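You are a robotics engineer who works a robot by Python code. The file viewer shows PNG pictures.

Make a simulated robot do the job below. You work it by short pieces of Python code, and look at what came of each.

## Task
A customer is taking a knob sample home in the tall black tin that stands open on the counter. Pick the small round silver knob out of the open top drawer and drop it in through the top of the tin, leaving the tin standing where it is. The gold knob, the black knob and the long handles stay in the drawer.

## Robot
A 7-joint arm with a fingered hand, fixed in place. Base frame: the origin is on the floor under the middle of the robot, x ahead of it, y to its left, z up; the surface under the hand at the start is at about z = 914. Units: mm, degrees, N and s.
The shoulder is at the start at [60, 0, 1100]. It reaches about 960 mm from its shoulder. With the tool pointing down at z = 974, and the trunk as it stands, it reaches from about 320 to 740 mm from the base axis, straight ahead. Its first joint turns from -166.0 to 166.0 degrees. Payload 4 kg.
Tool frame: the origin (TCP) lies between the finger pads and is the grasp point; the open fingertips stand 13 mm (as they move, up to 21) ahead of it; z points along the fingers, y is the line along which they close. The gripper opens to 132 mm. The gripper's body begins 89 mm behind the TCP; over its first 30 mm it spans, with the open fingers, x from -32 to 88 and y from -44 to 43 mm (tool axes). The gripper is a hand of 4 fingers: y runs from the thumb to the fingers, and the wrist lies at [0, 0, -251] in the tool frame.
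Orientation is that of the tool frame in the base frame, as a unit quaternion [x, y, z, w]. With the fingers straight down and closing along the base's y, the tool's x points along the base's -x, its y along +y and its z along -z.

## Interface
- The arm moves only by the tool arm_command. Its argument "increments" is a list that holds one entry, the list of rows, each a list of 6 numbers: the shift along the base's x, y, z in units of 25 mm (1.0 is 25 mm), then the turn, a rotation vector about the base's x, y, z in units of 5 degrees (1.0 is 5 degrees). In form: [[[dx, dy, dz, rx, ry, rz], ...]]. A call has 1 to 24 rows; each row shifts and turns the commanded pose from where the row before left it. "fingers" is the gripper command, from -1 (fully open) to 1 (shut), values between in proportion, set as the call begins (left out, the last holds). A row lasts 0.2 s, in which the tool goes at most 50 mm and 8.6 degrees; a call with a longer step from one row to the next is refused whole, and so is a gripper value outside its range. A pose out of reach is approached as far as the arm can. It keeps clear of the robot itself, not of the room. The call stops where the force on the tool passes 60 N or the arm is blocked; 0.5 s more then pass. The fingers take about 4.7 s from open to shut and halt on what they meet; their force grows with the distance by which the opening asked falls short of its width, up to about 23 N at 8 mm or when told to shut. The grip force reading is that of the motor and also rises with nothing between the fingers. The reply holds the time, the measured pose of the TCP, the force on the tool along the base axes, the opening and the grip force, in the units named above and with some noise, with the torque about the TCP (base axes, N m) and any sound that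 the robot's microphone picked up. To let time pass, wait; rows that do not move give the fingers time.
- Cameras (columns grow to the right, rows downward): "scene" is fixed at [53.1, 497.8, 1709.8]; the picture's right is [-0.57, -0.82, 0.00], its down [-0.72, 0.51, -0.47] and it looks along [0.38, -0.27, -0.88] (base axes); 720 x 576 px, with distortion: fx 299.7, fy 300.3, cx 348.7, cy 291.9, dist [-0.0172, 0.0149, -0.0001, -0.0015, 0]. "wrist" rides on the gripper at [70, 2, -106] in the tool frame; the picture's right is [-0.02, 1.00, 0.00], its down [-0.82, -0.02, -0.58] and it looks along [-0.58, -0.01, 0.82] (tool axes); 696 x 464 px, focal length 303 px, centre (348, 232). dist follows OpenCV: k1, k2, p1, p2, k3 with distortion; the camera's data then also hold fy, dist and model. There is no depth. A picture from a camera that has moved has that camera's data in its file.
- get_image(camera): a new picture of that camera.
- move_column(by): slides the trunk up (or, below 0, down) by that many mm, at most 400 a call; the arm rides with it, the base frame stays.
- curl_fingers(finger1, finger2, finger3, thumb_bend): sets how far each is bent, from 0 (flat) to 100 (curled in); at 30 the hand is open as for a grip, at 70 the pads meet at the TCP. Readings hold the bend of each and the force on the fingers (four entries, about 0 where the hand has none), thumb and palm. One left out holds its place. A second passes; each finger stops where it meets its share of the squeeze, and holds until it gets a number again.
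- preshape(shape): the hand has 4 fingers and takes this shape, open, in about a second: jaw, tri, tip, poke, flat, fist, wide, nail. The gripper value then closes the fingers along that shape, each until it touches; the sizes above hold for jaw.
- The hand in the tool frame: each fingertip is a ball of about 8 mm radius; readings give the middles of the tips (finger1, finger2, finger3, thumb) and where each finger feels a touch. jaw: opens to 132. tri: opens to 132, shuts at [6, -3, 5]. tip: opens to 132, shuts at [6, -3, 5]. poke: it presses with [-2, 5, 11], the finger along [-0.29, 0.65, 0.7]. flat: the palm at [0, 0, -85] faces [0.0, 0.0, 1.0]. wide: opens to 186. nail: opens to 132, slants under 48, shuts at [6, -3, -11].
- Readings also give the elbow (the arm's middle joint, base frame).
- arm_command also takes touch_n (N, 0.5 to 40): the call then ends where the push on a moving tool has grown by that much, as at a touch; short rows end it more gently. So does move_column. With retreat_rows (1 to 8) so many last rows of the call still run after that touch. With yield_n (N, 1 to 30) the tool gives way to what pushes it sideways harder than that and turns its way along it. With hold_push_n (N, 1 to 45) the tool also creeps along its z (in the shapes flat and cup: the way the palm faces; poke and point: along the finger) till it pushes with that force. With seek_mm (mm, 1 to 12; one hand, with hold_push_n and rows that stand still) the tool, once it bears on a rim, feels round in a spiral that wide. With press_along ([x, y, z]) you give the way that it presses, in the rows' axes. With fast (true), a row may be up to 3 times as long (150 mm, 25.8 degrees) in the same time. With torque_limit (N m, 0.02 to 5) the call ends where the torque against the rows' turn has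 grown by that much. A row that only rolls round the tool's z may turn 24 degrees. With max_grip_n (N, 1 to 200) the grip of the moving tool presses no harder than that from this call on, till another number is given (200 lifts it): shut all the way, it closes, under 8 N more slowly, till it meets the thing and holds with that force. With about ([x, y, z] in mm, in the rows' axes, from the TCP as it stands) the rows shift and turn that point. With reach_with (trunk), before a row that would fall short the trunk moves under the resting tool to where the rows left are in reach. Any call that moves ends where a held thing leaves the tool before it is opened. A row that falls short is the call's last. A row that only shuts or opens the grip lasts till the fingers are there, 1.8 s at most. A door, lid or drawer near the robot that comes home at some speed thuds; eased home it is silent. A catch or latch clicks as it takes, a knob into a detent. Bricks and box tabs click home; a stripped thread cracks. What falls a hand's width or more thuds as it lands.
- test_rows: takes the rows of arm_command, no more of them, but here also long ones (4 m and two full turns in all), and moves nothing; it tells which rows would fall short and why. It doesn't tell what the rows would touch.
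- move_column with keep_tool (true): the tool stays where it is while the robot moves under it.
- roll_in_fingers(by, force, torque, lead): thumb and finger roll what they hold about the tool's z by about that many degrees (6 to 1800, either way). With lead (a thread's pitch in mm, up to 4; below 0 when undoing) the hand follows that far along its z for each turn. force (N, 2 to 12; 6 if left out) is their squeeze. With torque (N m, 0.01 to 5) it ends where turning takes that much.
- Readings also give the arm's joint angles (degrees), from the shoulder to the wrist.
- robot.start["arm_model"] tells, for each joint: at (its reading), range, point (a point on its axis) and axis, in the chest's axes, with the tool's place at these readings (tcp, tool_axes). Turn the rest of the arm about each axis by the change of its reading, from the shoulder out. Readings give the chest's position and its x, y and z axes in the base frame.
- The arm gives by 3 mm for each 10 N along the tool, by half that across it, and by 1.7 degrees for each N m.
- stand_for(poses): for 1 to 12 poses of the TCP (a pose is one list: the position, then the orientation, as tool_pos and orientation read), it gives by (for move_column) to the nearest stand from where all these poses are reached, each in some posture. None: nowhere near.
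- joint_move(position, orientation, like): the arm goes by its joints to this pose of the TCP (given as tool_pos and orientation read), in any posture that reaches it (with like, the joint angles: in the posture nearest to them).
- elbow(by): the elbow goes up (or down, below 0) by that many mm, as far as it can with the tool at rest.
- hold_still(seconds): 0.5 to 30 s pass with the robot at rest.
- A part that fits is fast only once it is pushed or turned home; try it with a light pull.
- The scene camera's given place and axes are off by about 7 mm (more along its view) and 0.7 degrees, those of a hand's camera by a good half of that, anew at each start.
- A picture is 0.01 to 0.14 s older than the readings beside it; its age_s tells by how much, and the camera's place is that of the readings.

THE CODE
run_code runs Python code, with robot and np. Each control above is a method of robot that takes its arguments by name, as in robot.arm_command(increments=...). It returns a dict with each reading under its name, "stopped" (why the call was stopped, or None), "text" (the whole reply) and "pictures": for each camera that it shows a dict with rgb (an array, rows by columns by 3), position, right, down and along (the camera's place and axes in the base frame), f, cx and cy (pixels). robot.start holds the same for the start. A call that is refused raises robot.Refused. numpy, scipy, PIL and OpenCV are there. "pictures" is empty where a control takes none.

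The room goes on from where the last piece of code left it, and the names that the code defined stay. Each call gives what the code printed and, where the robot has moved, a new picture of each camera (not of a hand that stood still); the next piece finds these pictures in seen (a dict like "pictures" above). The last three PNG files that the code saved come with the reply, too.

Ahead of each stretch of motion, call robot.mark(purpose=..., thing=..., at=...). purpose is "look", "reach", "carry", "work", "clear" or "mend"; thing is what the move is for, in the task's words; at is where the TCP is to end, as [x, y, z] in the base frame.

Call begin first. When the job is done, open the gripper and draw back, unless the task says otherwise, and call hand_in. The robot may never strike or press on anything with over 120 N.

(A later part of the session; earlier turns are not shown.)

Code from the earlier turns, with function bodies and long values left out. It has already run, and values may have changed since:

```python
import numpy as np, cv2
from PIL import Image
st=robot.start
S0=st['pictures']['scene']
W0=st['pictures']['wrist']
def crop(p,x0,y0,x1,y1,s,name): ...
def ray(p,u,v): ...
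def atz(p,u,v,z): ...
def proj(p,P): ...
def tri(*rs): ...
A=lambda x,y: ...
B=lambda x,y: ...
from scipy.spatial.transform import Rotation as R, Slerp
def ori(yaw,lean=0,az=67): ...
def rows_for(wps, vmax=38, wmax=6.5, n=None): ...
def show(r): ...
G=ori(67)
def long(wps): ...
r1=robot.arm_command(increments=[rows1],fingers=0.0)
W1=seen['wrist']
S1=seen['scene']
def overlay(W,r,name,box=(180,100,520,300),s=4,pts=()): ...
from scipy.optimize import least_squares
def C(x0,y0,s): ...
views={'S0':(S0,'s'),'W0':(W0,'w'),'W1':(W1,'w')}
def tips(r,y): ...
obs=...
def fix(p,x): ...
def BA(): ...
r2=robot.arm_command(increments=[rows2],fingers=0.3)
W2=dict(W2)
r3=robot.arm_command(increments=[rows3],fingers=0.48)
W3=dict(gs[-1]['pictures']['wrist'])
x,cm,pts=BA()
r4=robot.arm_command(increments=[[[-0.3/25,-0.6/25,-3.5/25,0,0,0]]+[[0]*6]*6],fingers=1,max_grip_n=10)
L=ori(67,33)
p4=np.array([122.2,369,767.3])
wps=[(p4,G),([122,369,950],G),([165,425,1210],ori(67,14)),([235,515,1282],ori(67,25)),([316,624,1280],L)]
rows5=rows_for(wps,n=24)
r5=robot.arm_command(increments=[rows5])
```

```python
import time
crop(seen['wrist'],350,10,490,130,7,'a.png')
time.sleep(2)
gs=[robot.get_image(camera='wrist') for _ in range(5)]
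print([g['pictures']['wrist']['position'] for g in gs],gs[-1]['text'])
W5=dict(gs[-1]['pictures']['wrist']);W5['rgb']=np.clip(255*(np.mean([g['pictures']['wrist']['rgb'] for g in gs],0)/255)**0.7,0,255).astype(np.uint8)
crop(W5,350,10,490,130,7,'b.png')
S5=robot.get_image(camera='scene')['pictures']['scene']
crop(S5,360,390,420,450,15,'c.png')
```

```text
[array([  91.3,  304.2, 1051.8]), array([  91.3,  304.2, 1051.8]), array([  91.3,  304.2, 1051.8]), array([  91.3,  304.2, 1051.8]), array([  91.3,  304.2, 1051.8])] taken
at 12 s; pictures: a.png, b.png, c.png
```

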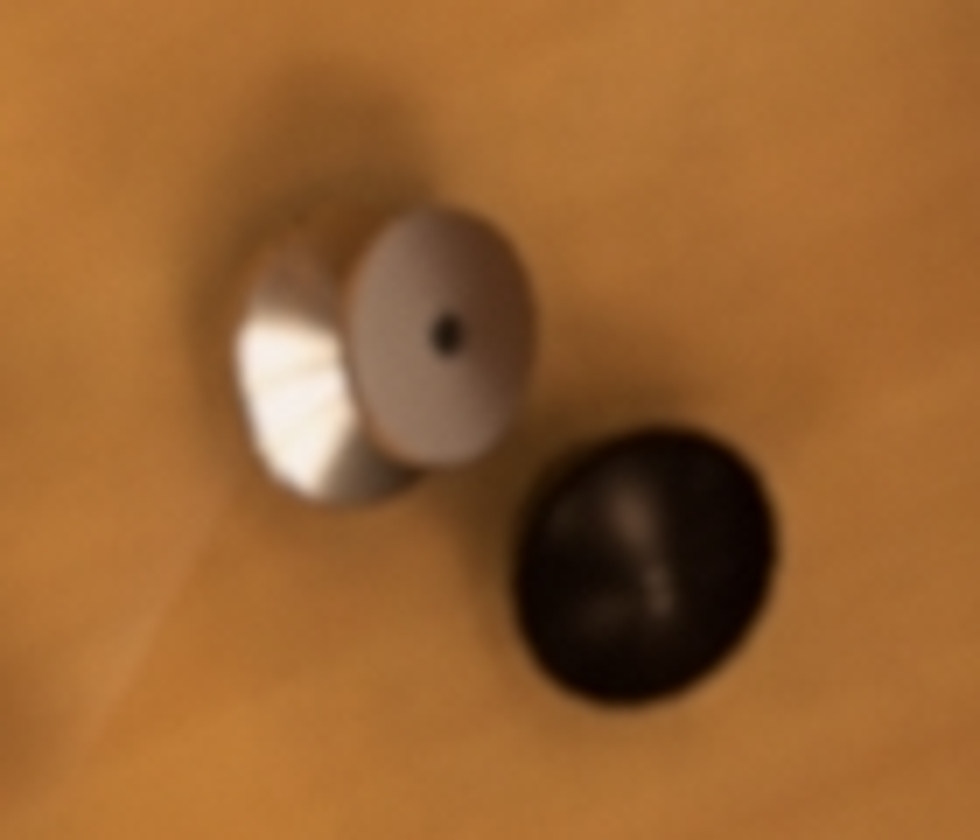

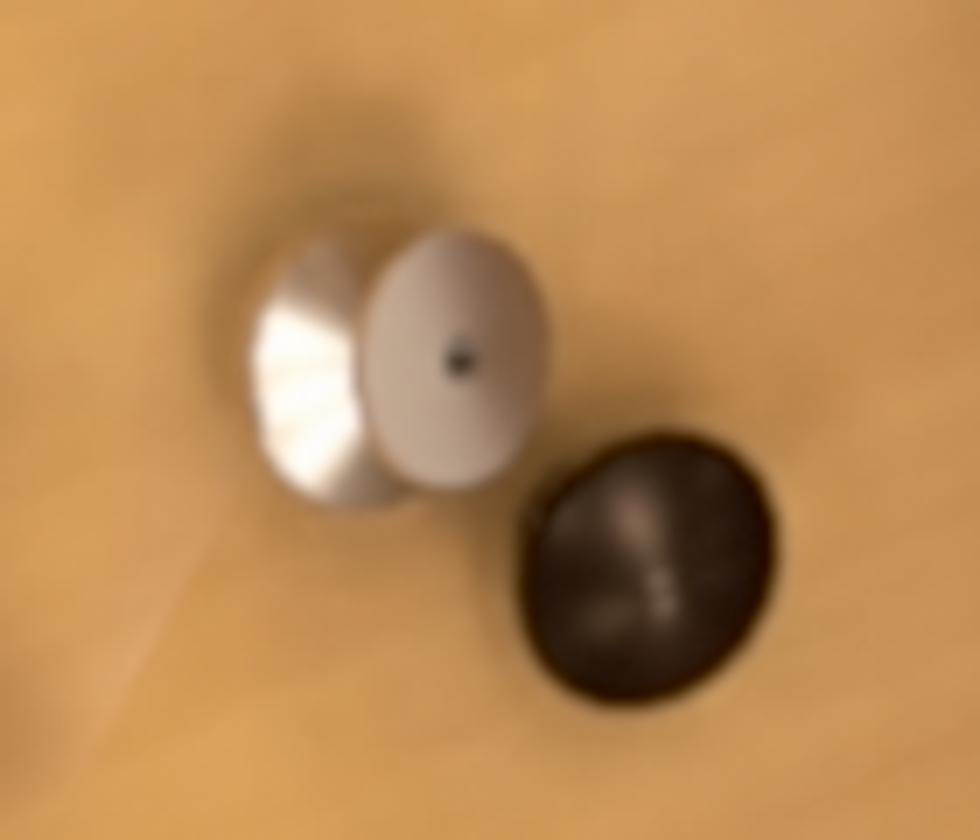

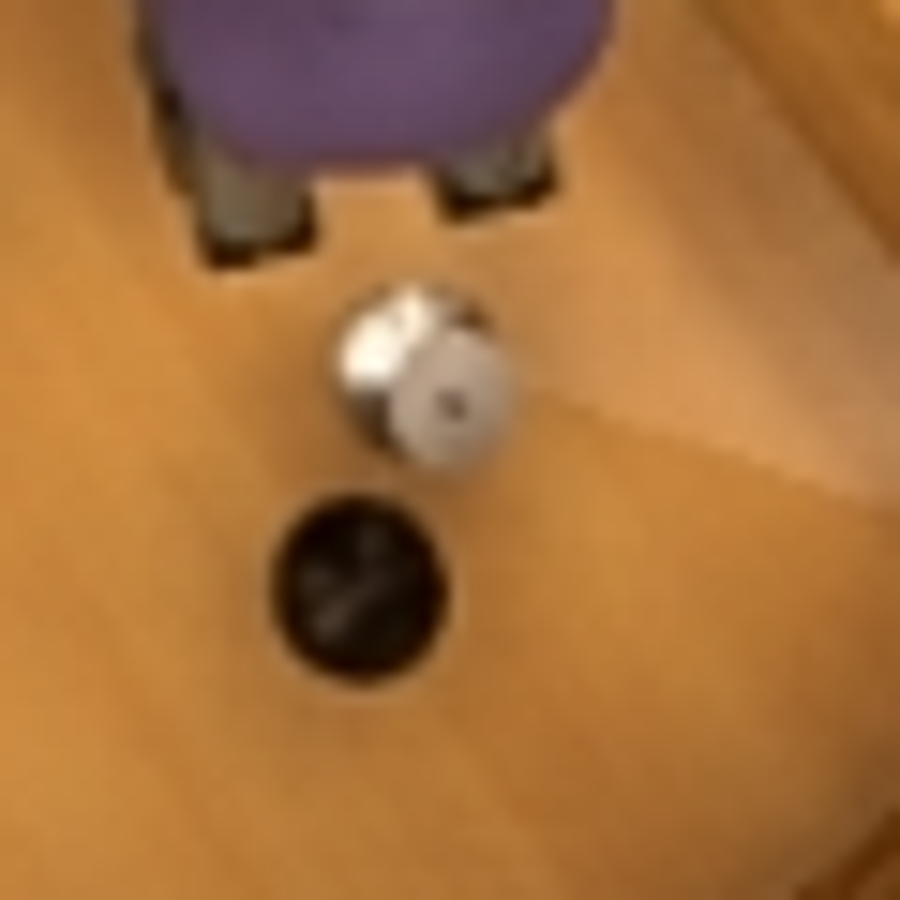

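```python
gs=[robot.get_image(camera='wrist') for _ in range(8)]
W5=dict(gs[-1]['pictures']['wrist']);W5['rgb']=np.clip(255*(np.mean([g['pictures']['wrist']['rgb'] for g in gs],0)/255)**0.9,0,255).astype(np.uint8)
w5=fix(W5,x[6:12]);s5=fix(S5,x[:6])
e=C(350,10,7);es=C(360,390,15)
print('black',tri(ray(w5,*e(648,570)),ray(s5,*es(360,591))),atz(w5,*e(648,570),764.5),atz(s5,*es(360,591),764.5))
print('hole',tri(ray(w5,*e(459,360)),ray(s5,*es(452,403))))
crop(W5,375,30,440,95,14,'a.png')
crop(W5,160,120,540,330,3,'b.png')
W4=r4['pictures'].get('wrist') if r4['pictures'] else None
print(r4['pictures'].keys(), r5['text'])
if W4 is not None:
    W4=dict(W4);W4['rgb']=np.clip(255*(W4['rgb']/255)**0.55,0,255).astype(np.uint8);crop(W4,240,120,470,290,5,'c.png')
```

```text
black (array([ 40.5, 392.1, 761.1]), [np.float64(0.6359205224622537), np.float64(0.6359205224621759)]) [ 41.7 391.3 764.5] [ 40.  392.2 764.5]
hole (array([ 56.4, 358.2, 769.8]), [np.float64(0.529953089535778), np.float64(0.5299530895357396)])
dict_keys([]) t: 11.3
tool_pos: [120.2, 369.6, 947.1]
orientation: [-0.552, 0.834, 0.001, 0.001]
force: [0.5, 0.5, 0.3]
ft_torque: [0.03, 0.01, -0.02]
gripper_width: 0.2
grip_force: 1.6
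shape: tri
bend: [70.0, 70.0, 70.0, 70.0]
finger forces: [0.1, 0.0, 0.1, 0.0, 0.1, 0.1]
fingertips: [[17.7, 8.0, 5.5], [-18.6, 7.7, 4.9], [-17.7, -7.9, 5.3], [19.2, -5.0, 4.5]]
joint angles: [-72.2, 17.5, 9.7, 126.2, -4.8, 36.5, -71.6]
elbow: [98.6, 139.5, 1442.2]
joints allow a turn about the tool's z of: [190.0, -160.0]
trunk travel left (down, up): [-545.0, 45.0]
chest position: [0.2, 0.7, 1100.4]
chest axes: [[1.0, -0.0002, -0.0002], [0.0002, 1.0, -0.0005], [0.0002, 0.0005, 1.0]]
heard: thud
stopped in row 7: the held thing left the tool; the commanded pose is now the measured one
at 12 s; pictures: a.png, b.png
```

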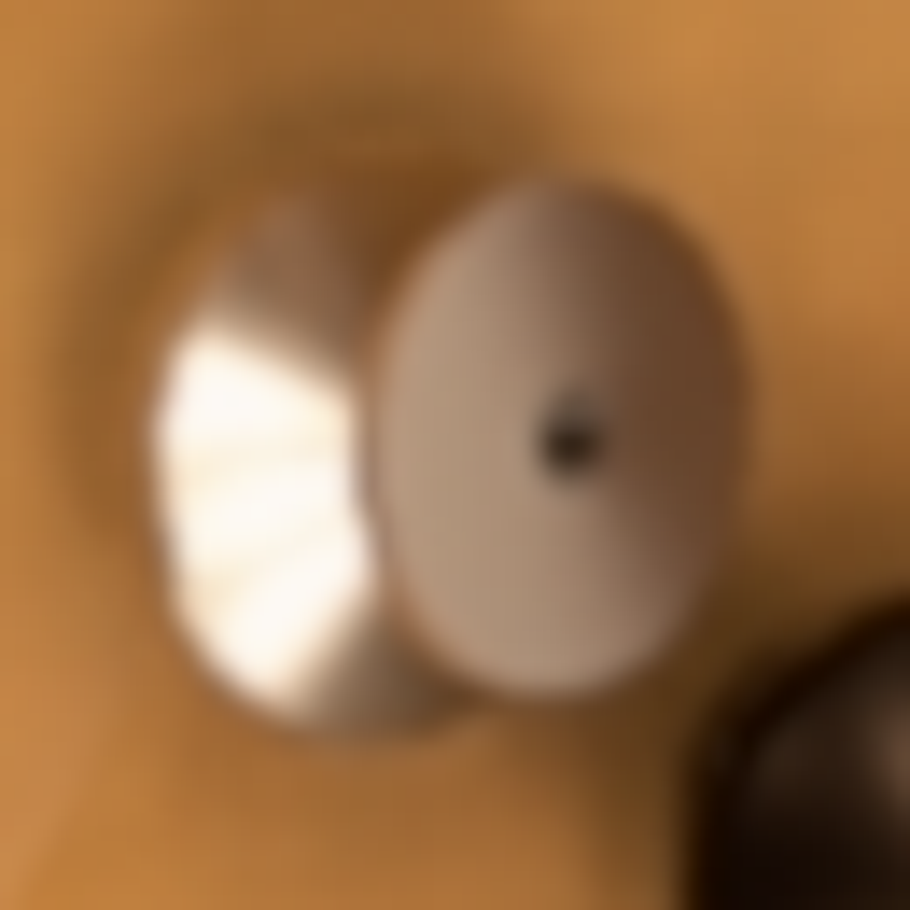

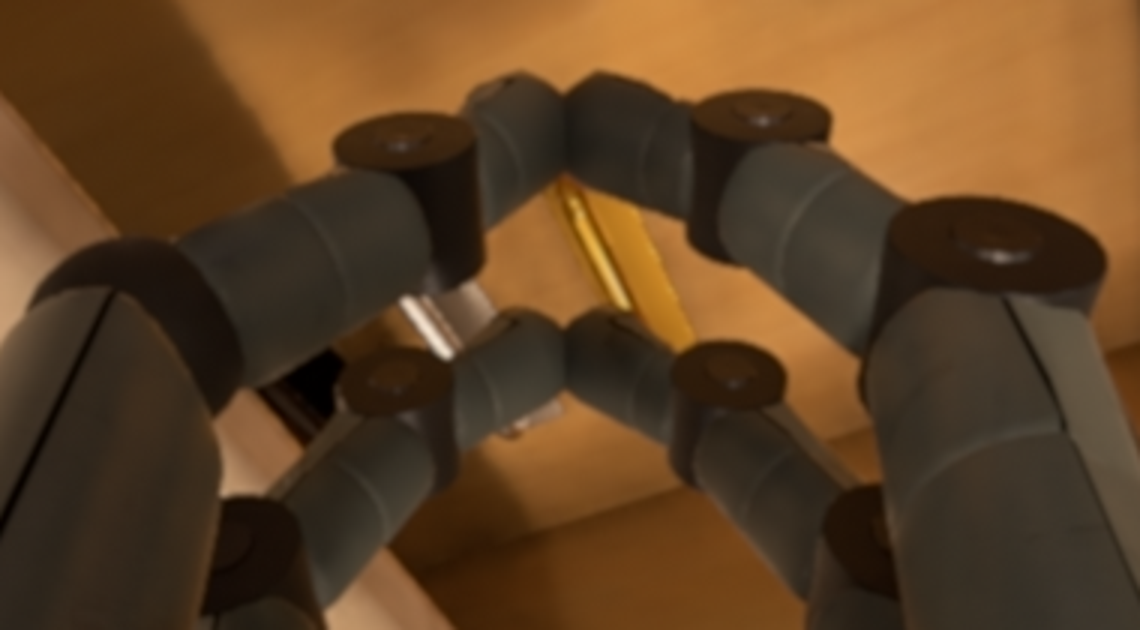

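```python
k5=C(375,30,14)
foot=[k5(*q) for q in [(550,172),(640,192),(710,260),(752,400),(735,530),(670,650),(560,702),(460,672),(395,590),(366,440),(385,320),(450,220)]]
head=[k5(*q) for q in [(375,150),(270,190),(195,290),(153,430),(170,590),(240,705),(370,755),(470,725)]]
def axis(t,az):
    t,az=np.radians([t,az]);return np.array([np.sin(t)*np.cos(az),np.sin(t)*np.sin(az),np.cos(t)])
def onplane(p,q,c,n):
    o,d=ray(p,*q);return o+d*((c-o)@n)/(d@n)
def f(v):
    c=v[:3];a=axis(v[3],v[4]);h=c-a*v[6]
    return np.r_[[(np.linalg.norm(onplane(w5,q,c,a)-c)-v[5])/.4 for q in foot],[(np.linalg.norm(onplane(w5,q,h,a)-h)-v[7])/.6 for q in head],(proj(w5,c)-k5(565,440))/.7,(proj(s5,c)-es(452,403))/.5,(v[5]-13.5)/.5,(v[6]-19.5)/2,(v[7]-16.6)/.4]
s=least_squares(f,[56,358,770,25,200,13.5,20,16.5]);print(s.x,s.cost,np.sqrt(np.diag(np.linalg.inv(s.jac.T@s.jac))))
kc=s.x[:3];ka=axis(*s.x[3:5]);print('head',kc-ka*s.x[6],'neck',kc-ka*9)
# camera in the tool frame
Rt=R.from_quat(st['orientation']);w0=fix(W0,x[6:12])
wt=dict(w0);wt['position']=Rt.inv().apply(w0['position']-W0['position'])+[70,2,-106]
for k in('right','down','along'):wt[k]=Rt.inv().apply(w0[k])
print(wt['position'])
g=C(160,120,3)
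for n,q,xx in [('dip th',(400,142),29),('dip f1',(762,116),29),('dip f3',(397,378),-7),('dip f2',(730,372),-7),('pip f1',(995,245),31),('tip th',(515,130),18),('tip f1',(618,128),18),('tip f3',(516,357),-18),('tip f2',(613,355),-18),('nail th',(495,82),18),('nail f3',(505,322),-18),('nail f2',(622,320),-18)]:
    print(n,onplane(wt,g(*q),np.array([xx,0,0.]),np.array([1.,0,0])))
```

```text
[ 57.2 358.4 768.7  26.7 177.2  13.6  19.   16.5] 3.055530110007196 [0.4 0.6 3.4 1.7 2.1 0.2 0.9 0.3]
head [ 65.7 358.  751.8] neck [ 61.2 358.2 760.7]
[  65.4    2.7 -106.4]
dip th [ 29.  -15.6 -20.5]
dip f1 [ 29.   21.5 -16.1]
dip f3 [ -7.  -22.  -12.8]
dip f2 [ -7.   21.4 -12.9]
pip f1 [ 31.   33.3 -47.2]
tip th [18.  -6.1  8.5]
tip f1 [18.   7.6  8.2]
tip f3 [-18.   -8.1   6.1]
tip f2 [-18.    6.9   6.1]
nail th [ 18.  -10.1  27.1]
nail f3 [-18.  -10.4  15.8]
nail f2 [-18.    8.7  15.6]
at 12 s; pictures: none, as the robot has not moved
```

```python
def bright(p,g=0.6):
    q=dict(p);q['rgb']=np.clip(255*(np.asarray(p['rgb'])/255)**g,0,255).astype(np.uint8);return q
crop(bright(S0),400,0,540,140,7,'a.png')
im=np.hstack([cv2.resize(np.ascontiguousarray(bright(S)['rgb'][y0:y0+110,350:440]),None,fx=7,fy=7,interpolation=cv2.INTER_CUBIC) for S,y0 in((S1,295),(S5,325))])
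Image.fromarray(im).save('b.png')
crop(bright(W5,0.7),0,0,696,464,2,'c.png')
for n,q,xx in [('dip f1',(462,158),29),('dip f3',(249,249),-7),('dip f2',(446,245),-7),('pip f1',(549,206),31)]:
    print(n,onplane(wt,q,np.array([xx,0,0.]),np.array([1.,0,0])))
```

```text
dip f1 [ 29.   36.2 -16.9]
dip f3 [ -7.  -38.6 -14.4]
dip f2 [ -7.   37.6 -14.3]
pip f1 [ 31.   44.6 -49.7]
at 12 s; pictures: a.png, b.png, c.png
```

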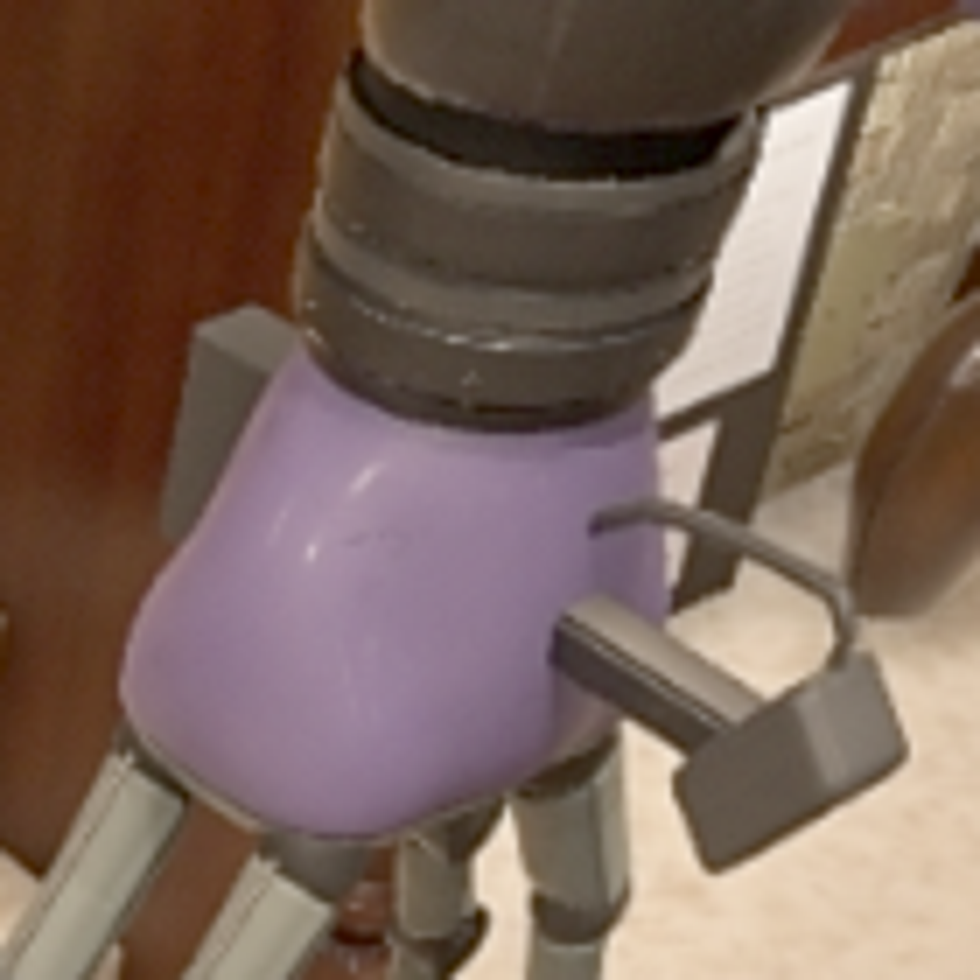

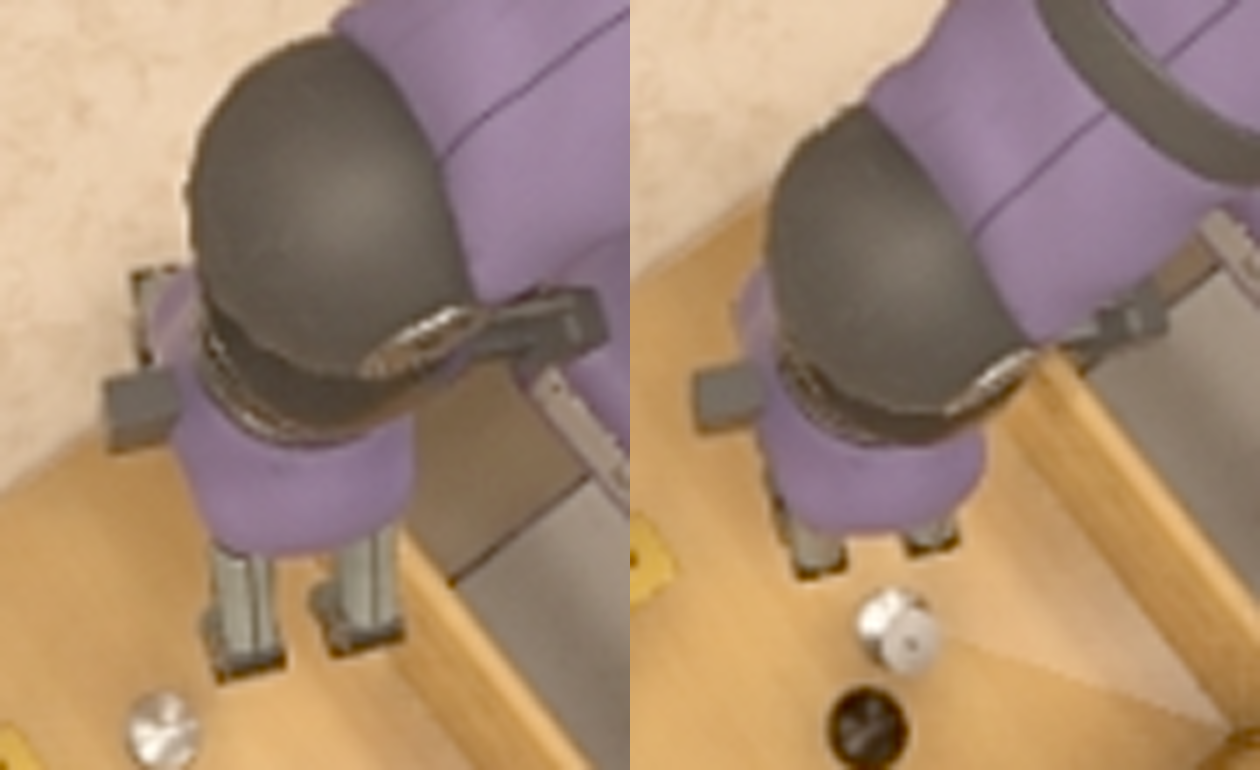

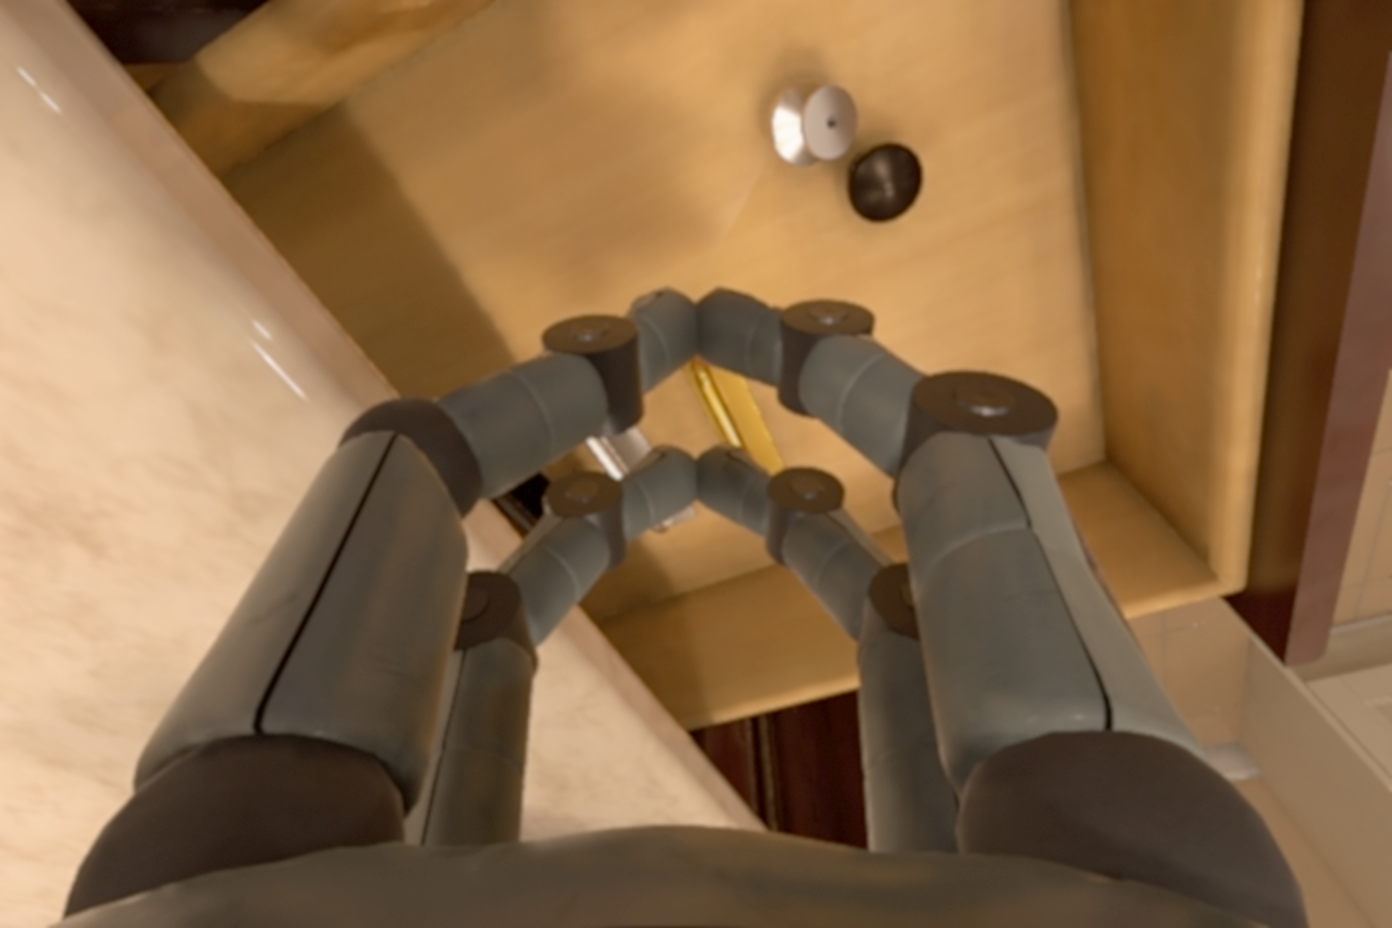

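```python
s0=cm['S0'];h2=C(0,0,2)
print('rim outer corner',tri(ray(s0,*A(372,1003)),ray(w5,*h2(1246,589)),ray(cm['W1'],*h2(1224,535))))
print('rim inner corner',tri(ray(s0,*A(375,960)),ray(w5,*h2(1215,574))))
print('floor corner',tri(ray(s0,*A(392,912)),ray(w5,*h2(1105,460))))
print('panel outer',tri(ray(s0,*A(340,1114)),ray(w5,*h2(1326,658)),ray(cm['W1'],*h2(1284,587))))
print('panel inner',tri(ray(s0,*A(313,1070)),ray(w5,*h2(1286,667)),ray(cm['W1'],*h2(1254,592))))
for z in (845,860):print('near side rim',atz(s0,*A(957,488),z),atz(s0,*A(915,492),z),atz(s0,*A(600,75),z))
print('near side floor',atz(s0,*A(880,497),744),atz(w5,*h2(350,100),744))
def intool(rr,o,d):
    Rr=R.from_quat(rr['orientation']);return Rr.inv().apply(o-rr['tool_pos']),Rr.inv().apply(d)
ga=C(400,0,7);gb=C(350,295,7)
Pb,e_=tri(intool(st,*ray(s0,*ga(195,325))),intool(r1,*ray(s0,*gb(108,428))));print('box top',Pb,e_)
print('box top2',tri(intool(st,*ray(s0,*ga(255,303))),intool(r1,*ray(s0,*gb(102,380)))))
print('box bottom',tri(intool(st,*ray(s0,*ga(160,528))),intool(r1,*ray(s0,*gb(110,455)))))
# own kinematics
am=st['arm_model']
def fk(q):
    Rr=R.identity();t=np.zeros(3);pp=[]
    for i in range(7):
        Ri=R.from_rotvec(np.array(am['axis'][i])*np.radians(q[i]-am['at'][i]));p=np.array(am['point'][i])
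        pp.append(Rr.apply(p)+t+[0,0,1100])
        t=t+Rr.apply(p-Ri.apply(p));Rr=Rr*Ri
    return Rr.apply(am['tcp'])+t+[0,0,1099],Rr*R.from_matrix(np.array(am['tool_axes']).T),pp
def track(q,poses):
    q=np.array(q,float);out=[]
    for P,Rr in poses:
        for it in range(8):
            p,r_,_=fk(q);err=np.r_[P-p,(Rr*r_.inv()).as_rotvec()*300]
            J=np.zeros((6,7))
            for i in range(7):
                d=q.copy();d[i]+=.01;p2,r2_,_=fk(d);J[:,i]=np.r_[p2-p,(r2_*r_.inv()).as_rotvec()*300]/.01
            q=q+np.linalg.pinv(J)@err
        out.append(q.copy())
    return np.array(out)
def poses(P,Rr,rows):
    out=[];P=np.array(P,float)
    for w in rows:
        P=P+np.array(w[:3])*25;Rr=R.from_rotvec(np.radians(np.array(w[3:])*5))*Rr;out.append((P,Rr))
    return out
def gor(yaw,t,az=177):
    return R.from_rotvec(np.radians(t)*np.array([-np.sin(np.radians(az)),np.cos(np.radians(az)),0]))*ori(yaw)
p5=np.array([121,368,945.]);neck=kc-10*ka
for yaw,t,px in((152,26.7,-18),(152,22,-18),(-28,10,18)):
    Gk=gor(yaw,t);T=neck-Gk.apply([px,0,5]);pre=T-Gk.apply([0,0,40])
    rw=rows_for([(p5,G),(pre,Gk),(T,Gk)])
    print(yaw,t,T,robot.test_rows(increments=[rw])['text'])
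    print(track(r5['joint angles'],poses(p5,G,rw))[[len(rw)//2,-1]])
```

```text
rim outer corner (array([-59.7, 623.6, 846.8]), [np.float64(0.6505639731842421), np.float64(2.6156053516349385), np.float64(2.530452601594912)])
rim inner corner (array([-48.8, 614.6, 838. ]), [np.float64(0.1766562092090379), np.float64(0.17665620920899985)])
floor corner (array([-47. , 609.7, 743.9]), [np.float64(1.4729505129351077), np.float64(1.47295051293507)])
panel outer (array([-78.5, 652.8, 871.1]), [np.float64(2.452300322791773), np.float64(1.800691283501755), np.float64(1.4100508364359772)])
panel inner (array([-61.9, 653.4, 870.3]), [np.float64(0.25758145434886204), np.float64(1.2937771129837345), np.float64(1.5391455734706094)])
near side rim [-57.2 254.4 845. ] [-45.9 273.6 845. ] [227.  270.8 845. ]
near side rim [-55.2 258.6 860. ] [-44.2 277.5 860. ] [224.  274.7 860. ]
near side floor [-47.8 266.  744. ] [242.7 266.7 744. ]
box top [ -51.5    4.9 -133.8] [np.float64(1.634017460786121), np.float64(1.634017460786102)]
box top2 (array([ -50.4,   -7.9, -134.2]), [np.float64(2.0773951652171903), np.float64(2.077395165217209)])
box bottom (array([ -50. ,    5.1, -104.4]), [np.float64(1.9756203737189788), np.float64(1.975620373718996)])
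152 26.7 [ 73.5 350.  771.6] every row is in reach
fingertips at the last pose, as now bent (base frame): [[86.0, 336.0, 775.0], [58.0, 353.0, 761.0], [63.0, 364.0, 763.0], [92.0, 346.0, 778.0]]
[[ -88.7   27.5   12.9  125.2  -30.8   41.2  -78.8]
 [-103.    47.6    2.9  126.5  -63.7   30.9  -74.7]]
152 22 [ 74.5 349.9 770.5] every row is in reach
fingertips at the last pose, as now bent (base frame): [[87.0, 336.0, 773.0], [58.0, 353.0, 761.0], [63.0, 364.0, 763.0], [93.0, 346.0, 775.0]]
[[ -86.1   26.3   13.4  126.5  -29.1   38.3  -82.3]
 [-101.1   46.1    1.7  128.   -63.1   25.2  -77.7]]
-28 10 [ 76.4 349.8 767.6] every row is in reach
fingertips at the last pose, as now bent (base frame): [[64.0, 365.0, 762.0], [94.0, 347.0, 768.0], [89.0, 336.0, 767.0], [57.0, 354.0, 761.0]]
[[ -99.6   22.4   -8.2  133.    -8.    23.5   -0.5]
 [-107.6   45.   -15.   130.5    5.3    7.2   29.5]]
at 12 s; pictures: scene, wrist
```

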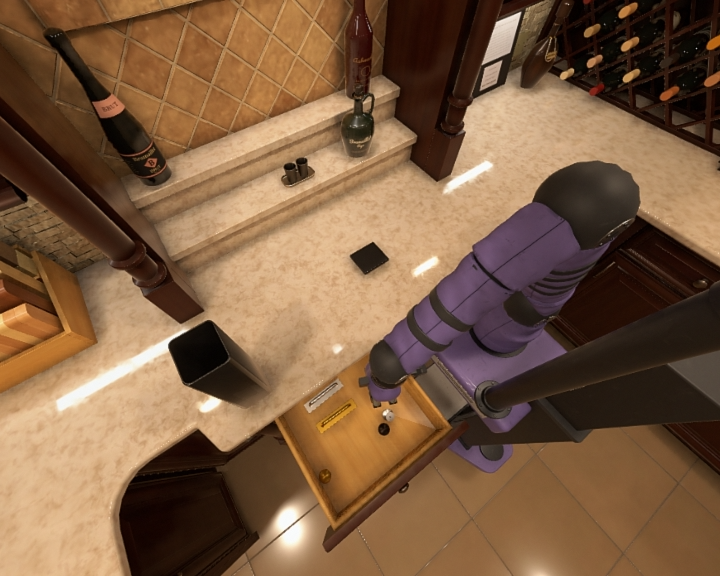

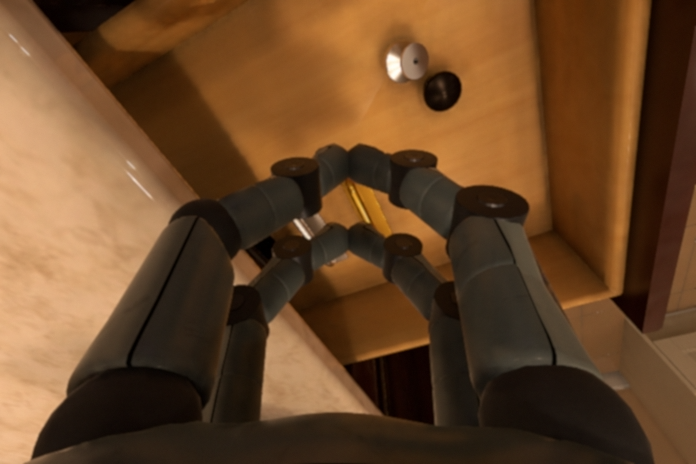

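```python
def fingers_model(d):
    pts_=[]
    for xx in(18,-18):
        for sg in(1,-1):
            tip=np.array([xx,sg*d,5]);dip=np.array([xx,sg*(d+13),-13.5]);pip=np.array([xx,sg*(33+(d-8)*.7),-48])
            for t in np.linspace(0,1,8):pts_.append((tip+(dip-tip)*t,8,'dist%d%+d'%(xx,sg)))
            for t in np.linspace(0,1,8):pts_.append((dip+(pip-dip)*t,9,'mid%d%+d'%(xx,sg)))
            pts_.append((tip+[0,0,8.5],1,'nail%d%+d'%(xx,sg)))
            for a in np.arange(0,6.28,.4):
                for w in(-11,11):pts_.append((dip+[w,9*np.cos(a),9*np.sin(a)],0,'dip%d%+d'%(xx,sg)))
            pts_.append((pip,17,'pip'))
    return pts_
body=[(np.array([a,b,c]),0,'box') for a in(-54,) for b in(-10,10) for c in(-100,-110,-120,-137)]
body+=[(np.array([a,b,c]),0,'palm') for a in(-35,35) for b in(-46,0,46) for c in(-85,-100,-120,-138)]
body+=[(np.array([a,b,c]),0,'cam') for a in(50,90) for b in(-15,15) for c in(-85,-125)]
body+=[(np.array([0,0,c]),40,'wrist') for c in(-150,-180,-210)]+[(np.array([0,0,-251]),55,'wrist')]
def boxd(P,lo,hi):
    q=np.maximum(np.array(lo)-P,P-np.array(hi));return np.linalg.norm(np.maximum(q,0))+min(q.max(),0)
room={'front':([-61,250,700],[-47,625,846]),'panel':([-79,220,700],[-61,655,872]),'side':([-61,250,700],[400,270,846]),'floor':([-61,250,700],[400,625,744.5]),'counter':([213,-300,880],[800,730,914]),'tin':([270,582,914],[362,666,1218])}
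prof=np.array([(0,0),(13.6,0),(13.6,2),(6,6),(6,11),(16.6,18),(16.6,20.5),(11,24),(0,28.5)],float)
def knobd(P,c,a):
    h=(P-c)@a;r_=np.linalg.norm(P-c-h*a)
    return -cv2.pointPolygonTest((np.vstack([prof,prof[::-1]*[-1,1]])).astype(np.float32).reshape(-1,1,2),(float(r_),float(h)),True)
def clear(ps,d,knobs=True):
    out={}
    for P,Rr in ps:
        for p,rad,n in fingers_model(d)+body:
            Q=P+Rr.apply(p)
            ds={k:boxd(Q,*b) for k,b in room.items()}
            if knobs:ds['silver']=knobd(Q,kc,-ka)
            ds['black']=knobd(Q,np.array([40.5,391.7,744.5]),np.array([0,0,1.]))
            for k,v in ds.items():
                if k not in out or v-rad<out[k][0]:out[k]=(round(float(v-rad),1),n)
    return out
for yaw in (140,146,152,158,164):
    Gk=gor(yaw,26.7);T=neck-Gk.apply([-18,0,5])
    print(yaw,clear([(T-Gk.apply([0,0,k]),Gk) for k in (0,5,10,15,20,30)],25.5))
Gk=gor(152,26.7);T=neck-Gk.apply([-18,0,5]);pre=T+[-3,0,32]
rw=rows_for([(p5,G),([92,356,870],gor(130,18)),(pre,Gk)],vmax=20)
print(len(rw),clear(poses(p5,G,rw),25.5))
```

```text
140 {'front': (15.9, 'palm'), 'panel': (16.8, 'palm'), 'side': (14.7, 'pip'), 'floor': (-0.2, 'nail-18+1'), 'counter': (109.5, 'cam'), 'tin': (272.8, 'pip'), 'silver': (3.9, 'dist-18+1'), 'black': (12.6, 'dist-18-1')}
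146 {'front': (18.7, 'palm'), 'panel': (19.6, 'palm'), 'side': (14.9, 'pip'), 'floor': (0.8, 'nail-18+1'), 'counter': (104.5, 'cam'), 'tin': (269.7, 'pip'), 'silver': (3.9, 'dist-18+1'), 'black': (10.1, 'dist-18-1')}
152 {'front': (21.9, 'box'), 'panel': (22.7, 'box'), 'side': (15.7, 'pip'), 'floor': (1.9, 'nail-18+1'), 'counter': (100.4, 'cam'), 'tin': (267.2, 'pip'), 'silver': (3.9, 'dist-18+1'), 'black': (7.5, 'dist-18-1')}
158 {'front': (21.3, 'box'), 'panel': (22.1, 'box'), 'side': (17.1, 'pip'), 'floor': (3.0, 'nail-18+1'), 'counter': (97.4, 'cam'), 'tin': (265.4, 'pip'), 'silver': (3.9, 'dist-18+1'), 'black': (4.8, 'dist-18-1')}
164 {'front': (21.0, 'box'), 'panel': (21.9, 'box'), 'side': (19.2, 'pip'), 'floor': (4.1, 'nail-18+1'), 'counter': (95.4, 'cam'), 'tin': (264.3, 'pip'), 'silver': (3.9, 'dist-18+1'), 'black': (2.0, 'dist-18-1')}
16 {'front': (34.0, 'palm'), 'panel': (34.4, 'box'), 'side': (15.7, 'pip'), 'floor': (33.9, 'nail-18+1'), 'counter': (55.5, 'dip-18-1'), 'tin': (206.2, 'wrist'), 'silver': (14.0, 'nail-18+1'), 'black': (26.4, 'dist-18-1')}
at 12 s; pictures: none, as the robot has not moved
```

```python
Gk=gor(152,25.3,169);T=neck-Gk.apply([-18,0,5]);pre=T-Gk.apply([0,0,32])
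# present pose from the resting wrist camera
Rw0=R.from_quat(st['orientation']);M0=np.array([W0['right'],W0['down'],W0['along']]).T
Mt=Rw0.inv().as_matrix()@M0;ct=Rw0.inv().apply(W0['position']-np.array(st['tool_pos']))
def toolpose(W):
    Rr=R.from_matrix(np.array([W['right'],W['down'],W['along']]).T@Mt.T);return np.array(W['position'])-Rr.apply([70,2,-106.4]),Rr
pn,Rn=toolpose(seen['wrist']);print(ct,pn,np.round(Rn.as_quat(),3).tolist())
pc=np.array([120.5,368.5,946.])
rw=rows_for([(pc,G),([88,356,865],gor(130,18,169)),(pre,Gk)],vmax=18)
print(len(rw),clear(poses(pc,G,rw),26))
robot.mark(purpose="mend",thing="small round silver knob",at=[round(float(v),1) for v in T])
r6=robot.arm_command(increments=[rw+[[0]*6]],fingers=0.46)
show(r6)
```

```text
[  69.6    3.2 -108. ] [120.6 368.3 945.7] [-0.552, 0.834, 0.001, 0.002]
16 {'front': (26.3, 'palm'), 'panel': (27.5, 'box'), 'side': (21.4, 'pip'), 'floor': (32.3, 'nail-18+1'), 'counter': (55.7, 'dip-18-1'), 'tin': (205.9, 'wrist'), 'silver': (16.8, 'dist-18-1'), 'black': (17.4, 'dist-18-1')}
stopped None
t 15.5
tool_pos [60.0, 355.4, 799.0]
orientation [0.947, -0.237, 0.217, -0.012]
force [0.1, 0.3, 0.6]
gripper_width 35.6
grip_force 0.0
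shape tri
bend [59.0, 59.0, 59.0, 59.0]
finger forces [0.1, 0.0, 0.1, 0.0, 0.0, 0.0]
fingertips [[17.9, 25.5, 5.0], [-18.0, 26.2, 5.9], [-17.8, -26.0, 6.5], [18.7, -26.2, 4.4]]
joint angles [-97.9, 43.9, 8.9, 124.1, -53.0, 36.9, -87.3]
elbow [12.1, 278.6, 1339.0]
chest position [-0.0, 0.3, 1100.3]
joints allow a turn about the tool's z of [30.0, -100.0]
at 16 s; pictures: scene, wrist
```

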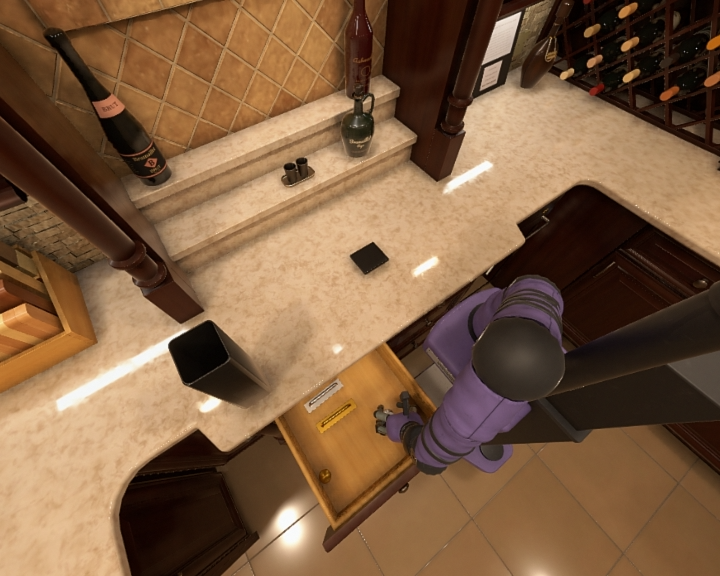

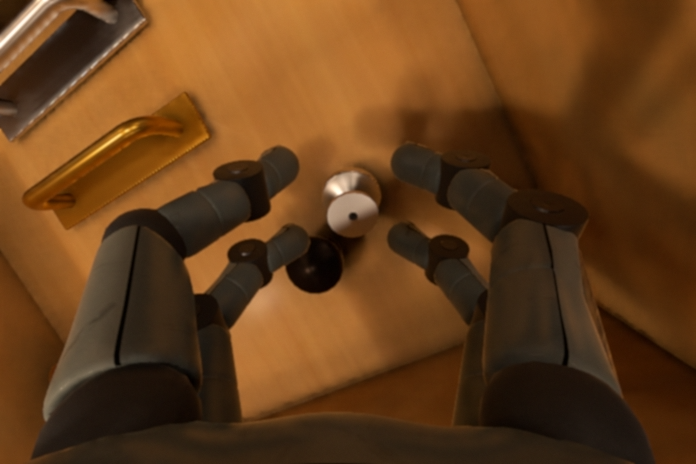

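```python
def avgw(n=6,g=0.75):
    gs=[robot.get_image(camera='wrist')['pictures']['wrist'] for _ in range(n)]
    W=dict(gs[-1]);W['rgb']=np.clip(255*(np.mean([q['rgb'] for q in gs],0)/255)**g,0,255).astype(np.uint8);return W
W6=avgw()
for W,rr in((W0,st),(W1,r1),(W2,r2),(W3,r3),(W6,r6)):
    Rr=R.from_quat(rr['orientation']);print(Rr.inv().apply(W['position']-np.array(rr['tool_pos'])),np.round(np.degrees((Rr.inv()*toolpose(W)[1]).as_rotvec()),2).tolist())
crop(W6,310,155,395,250,10,'a.png')
crop(W6,250,130,450,305,5,'b.png')
crop(W6,20,70,240,250,5,'c.png')
```

```text
[  69.6    3.2 -108. ] [0.0, 0.0, -0.0]
[  71.     2.4 -106.5] [-0.14, -0.2, 0.06]
[  69.6    3.3 -107.8] [0.07, -0.09, 0.03]
[  70.     2.9 -107.1] [0.03, -0.16, -0.07]
[  70.4    1.5 -107.2] [-0.04, -0.06, -0.04]
at 16 s; pictures: a.png, b.png, c.png
```

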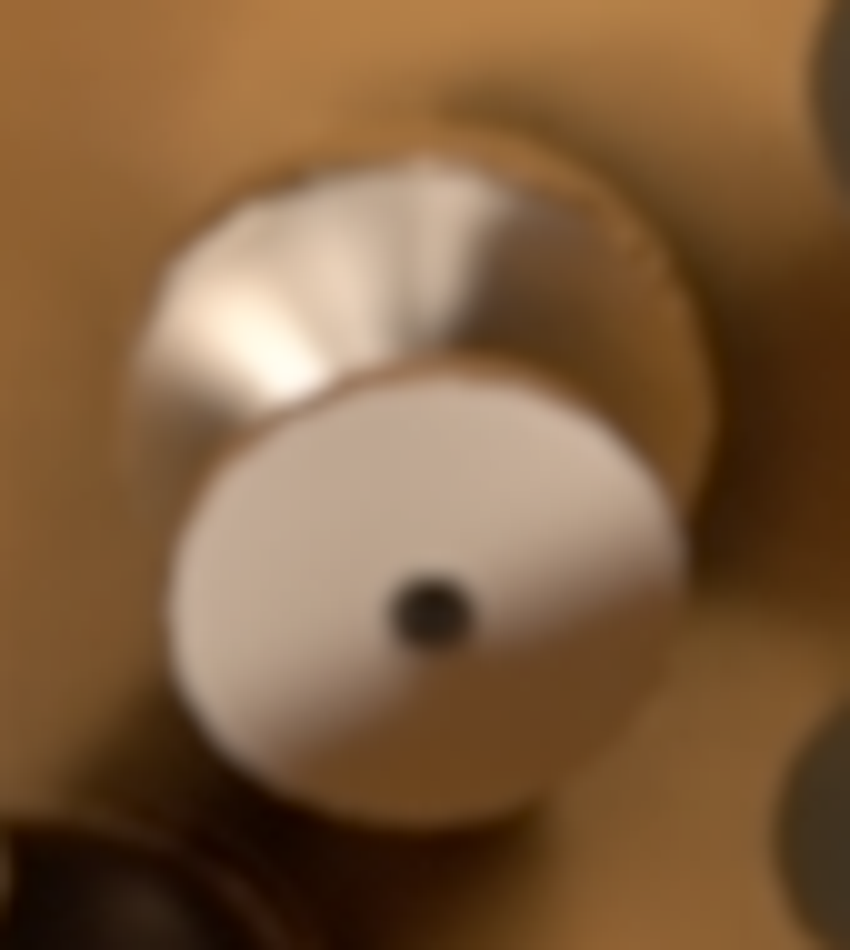

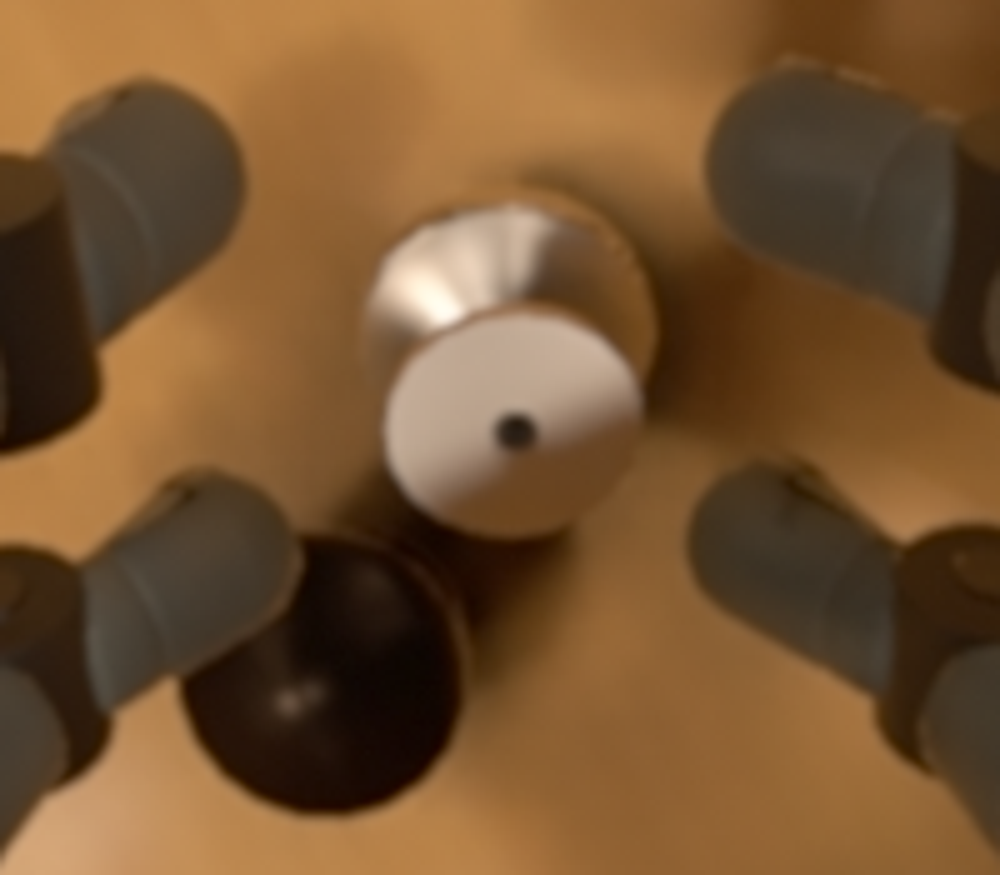

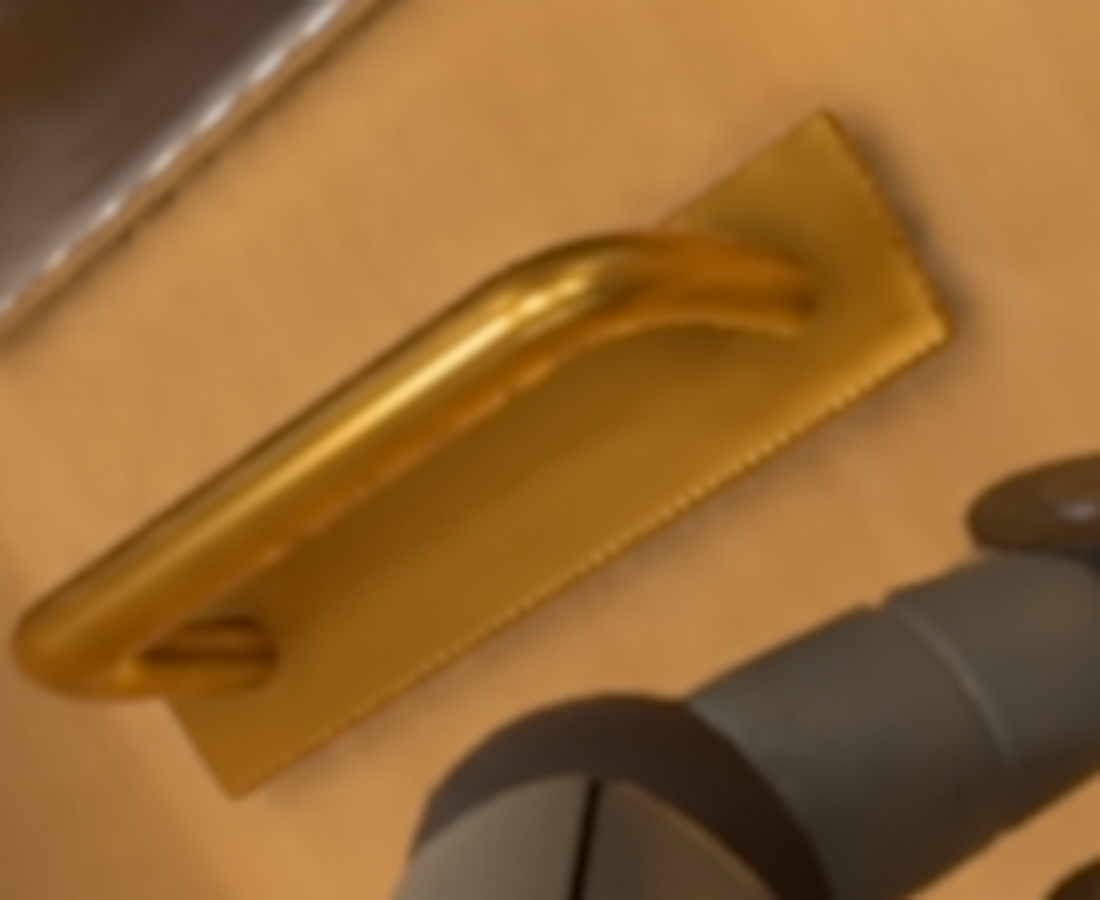

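```python
Ms=[R.from_quat(rr['orientation']).inv()*R.from_matrix(np.array([W['right'],W['down'],W['along']]).T) for W,rr in((W0,st),(W1,r1),(W2,r2),(W3,r3),(W6,r6))]
Mt=R.concatenate(Ms).mean().as_matrix();ct=np.array([70.1,2.4,-106.5])
def toolpose(W):
    Rr=R.from_matrix(np.array([W['right'],W['down'],W['along']]).T@Mt.T);return np.array(W['position'])-Rr.apply(ct),Rr
def tipsW(W,y):
    P,Rr=toolpose(W);return [P+Rr.apply(t) for t in [(18,y,5),(-18,y,5),(-18,-y,5),(18,-y,5)]]
b6=C(250,130,5);k6=C(310,155,10);c6=C(20,70,5)
views['W5']=(W5,'w');views['W6']=(W6,'w');views['S5']=(S5,'s')
known=[]
for v,Tp,px in [('W0',tipsW(W0,74),[(534,158.7),(507,236.3),(190.7,243.3),(159.7,169)]),('W1',tipsW(W1,41),[(448.4,161.4),(436.1,237.1),(260.6,241.1),(240.4,166.6)]),('S0',tipsW(W0,74),[(403.2,196.7),(387.4,181.7),(458.9,144.6),(475.9,156.6)])]+3*[('W6',tipsW(W6,25.8),[b6(805,164),b6(773,547),b6(217,557),b6(146,180)])]:
    known+=[(v,P,q) for P,q in zip(Tp,px)]
obs['p_g1']['W6']=c6(824,110);obs['p_g2']['W6']=c6(950,338);obs['p_g3']['W6']=c6(233,802)
obs['black']['W5']=e(648,570);obs['black']['W6']=b6(324,668)
obs['hole']={'W5':k5(565,440),'W6':k6(432,609),'S5':es(452,403)}
x,cm,pts=BA()
w5=cm['W5'];w6=cm['W6'];s5=cm['S5']
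foot6=[k6(*q) for q in [(165,610),(185,520),(250,440),(340,388),(450,372),(560,400),(650,470),(692,570),(670,690),(560,795),(420,833),(300,800),(200,715)]]
head6=[k6(*q) for q in [(115,440),(135,330),(200,215),(310,150),(450,122),(580,160),(670,250),(722,400),(700,500)]]
def f(v):
    c=v[:3];a=axis(v[3],v[4]);h=c-a*v[6];res=[]
    for w,F,H,q0,sg in((w5,foot,head,k5(565,440),1.5),(w6,foot6,head6,k6(432,609),1)):
        res+=[(np.linalg.norm(onplane(w,q,c,a)-c)-v[5])/.3/sg for q in F]+[(np.linalg.norm(onplane(w,q,h,a)-h)-v[7])/.4/sg for q in H]+list((proj(w,c)-q0)/.7)
    return np.r_[res,(v[7]-16.6)/.4]
s=least_squares(f,[56,358,770,25,180,13.5,20,16.5]);print(s.x,s.cost,np.sqrt(np.diag(np.linalg.inv(s.jac.T@s.jac))))
kc=s.x[:3];ka=axis(*s.x[3:5]);kfit=s.x.copy()
# into the tool frame through the camera
wn=fix(W6,x[6:12]);P6,R6=toolpose(W6)
wt=dict(wn);wt['position']=R6.inv().apply(wn['position']-P6)
for k in('right','down','along'):wt[k]=R6.inv().apply(wn[k])
Mc=lambda w:np.array([w['right'],w['down'],w['along']]).T
totool=lambda Q:wt['position']+Mc(wt)@Mc(w6).T@(Q-w6['position'])
print('cam',wt['position'],'foot',totool(kc),'neck',totool(kc-10*ka),'head',totool(kc-s.x[6]*ka),'P6',P6,pre)
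```

```text
cost 28.533885996465585 106 scene [1.99, 1.19, 8.59, -0.59, -0.47, 0.15] wrist [1.06, 4.18, 2.07, -0.15, -0.37, 0.14] plate z 746.8913247149918 1.176825575040547
lid_fr [494.  101.5 924.8] [2.9 2.1 4.1]
lid_fl [494.3 193.5 924. ] [2.7 1.8 3.9]
lid_nl [413.2 193.5 916.4] [1.9 1.6 2.7]
lid_nr [412.9  99.8 917.3] [2.  1.8 2.8]
p_s1 [236.5 419.  746.9] [1.1 1.2 1.3]
p_s2 [208.5 417.2 746.9] [1.  1.2 1.3]
p_s3 [201.6 545.7 746.9] [1.  1.6 1.2]
p_g1 [164.2 418.4 746.9] [0.7 0.8 1.2]
p_g2 [134.9 418.5 746.9] [0.5 0.8 1.2]
p_g3 [135.1 546.5 747. ] [0.7 1.5 1.2]
p_g4 [163.1 546.3 746.8] [1.1 1.5 1.3]
silver [121.5 368.9 763.6] [0.6 1.  2.4]
black [ 40.6 391.3 766.8] [0.6 1.  2.2]
hole [ 55.4 359.  771.1] [0.6 1.  5. ]
[ 55.5 359.  771.4  24.1 174.1  13.4  20.8  17. ] 30.383979514718426 [0.2 0.3 1.7 1.2 1.5 0.2 0.7 0.2]
cam [  65.5    3.3 -107.2] foot [-17.    2.6  23.5] neck [-17.3   2.3  33.5] head [-17.6   1.9  44.3] P6 [ 60.3 356.  799.8] [ 60.4 353.1 800.6]
at 16 s; pictures: none, as the robot has not moved
```

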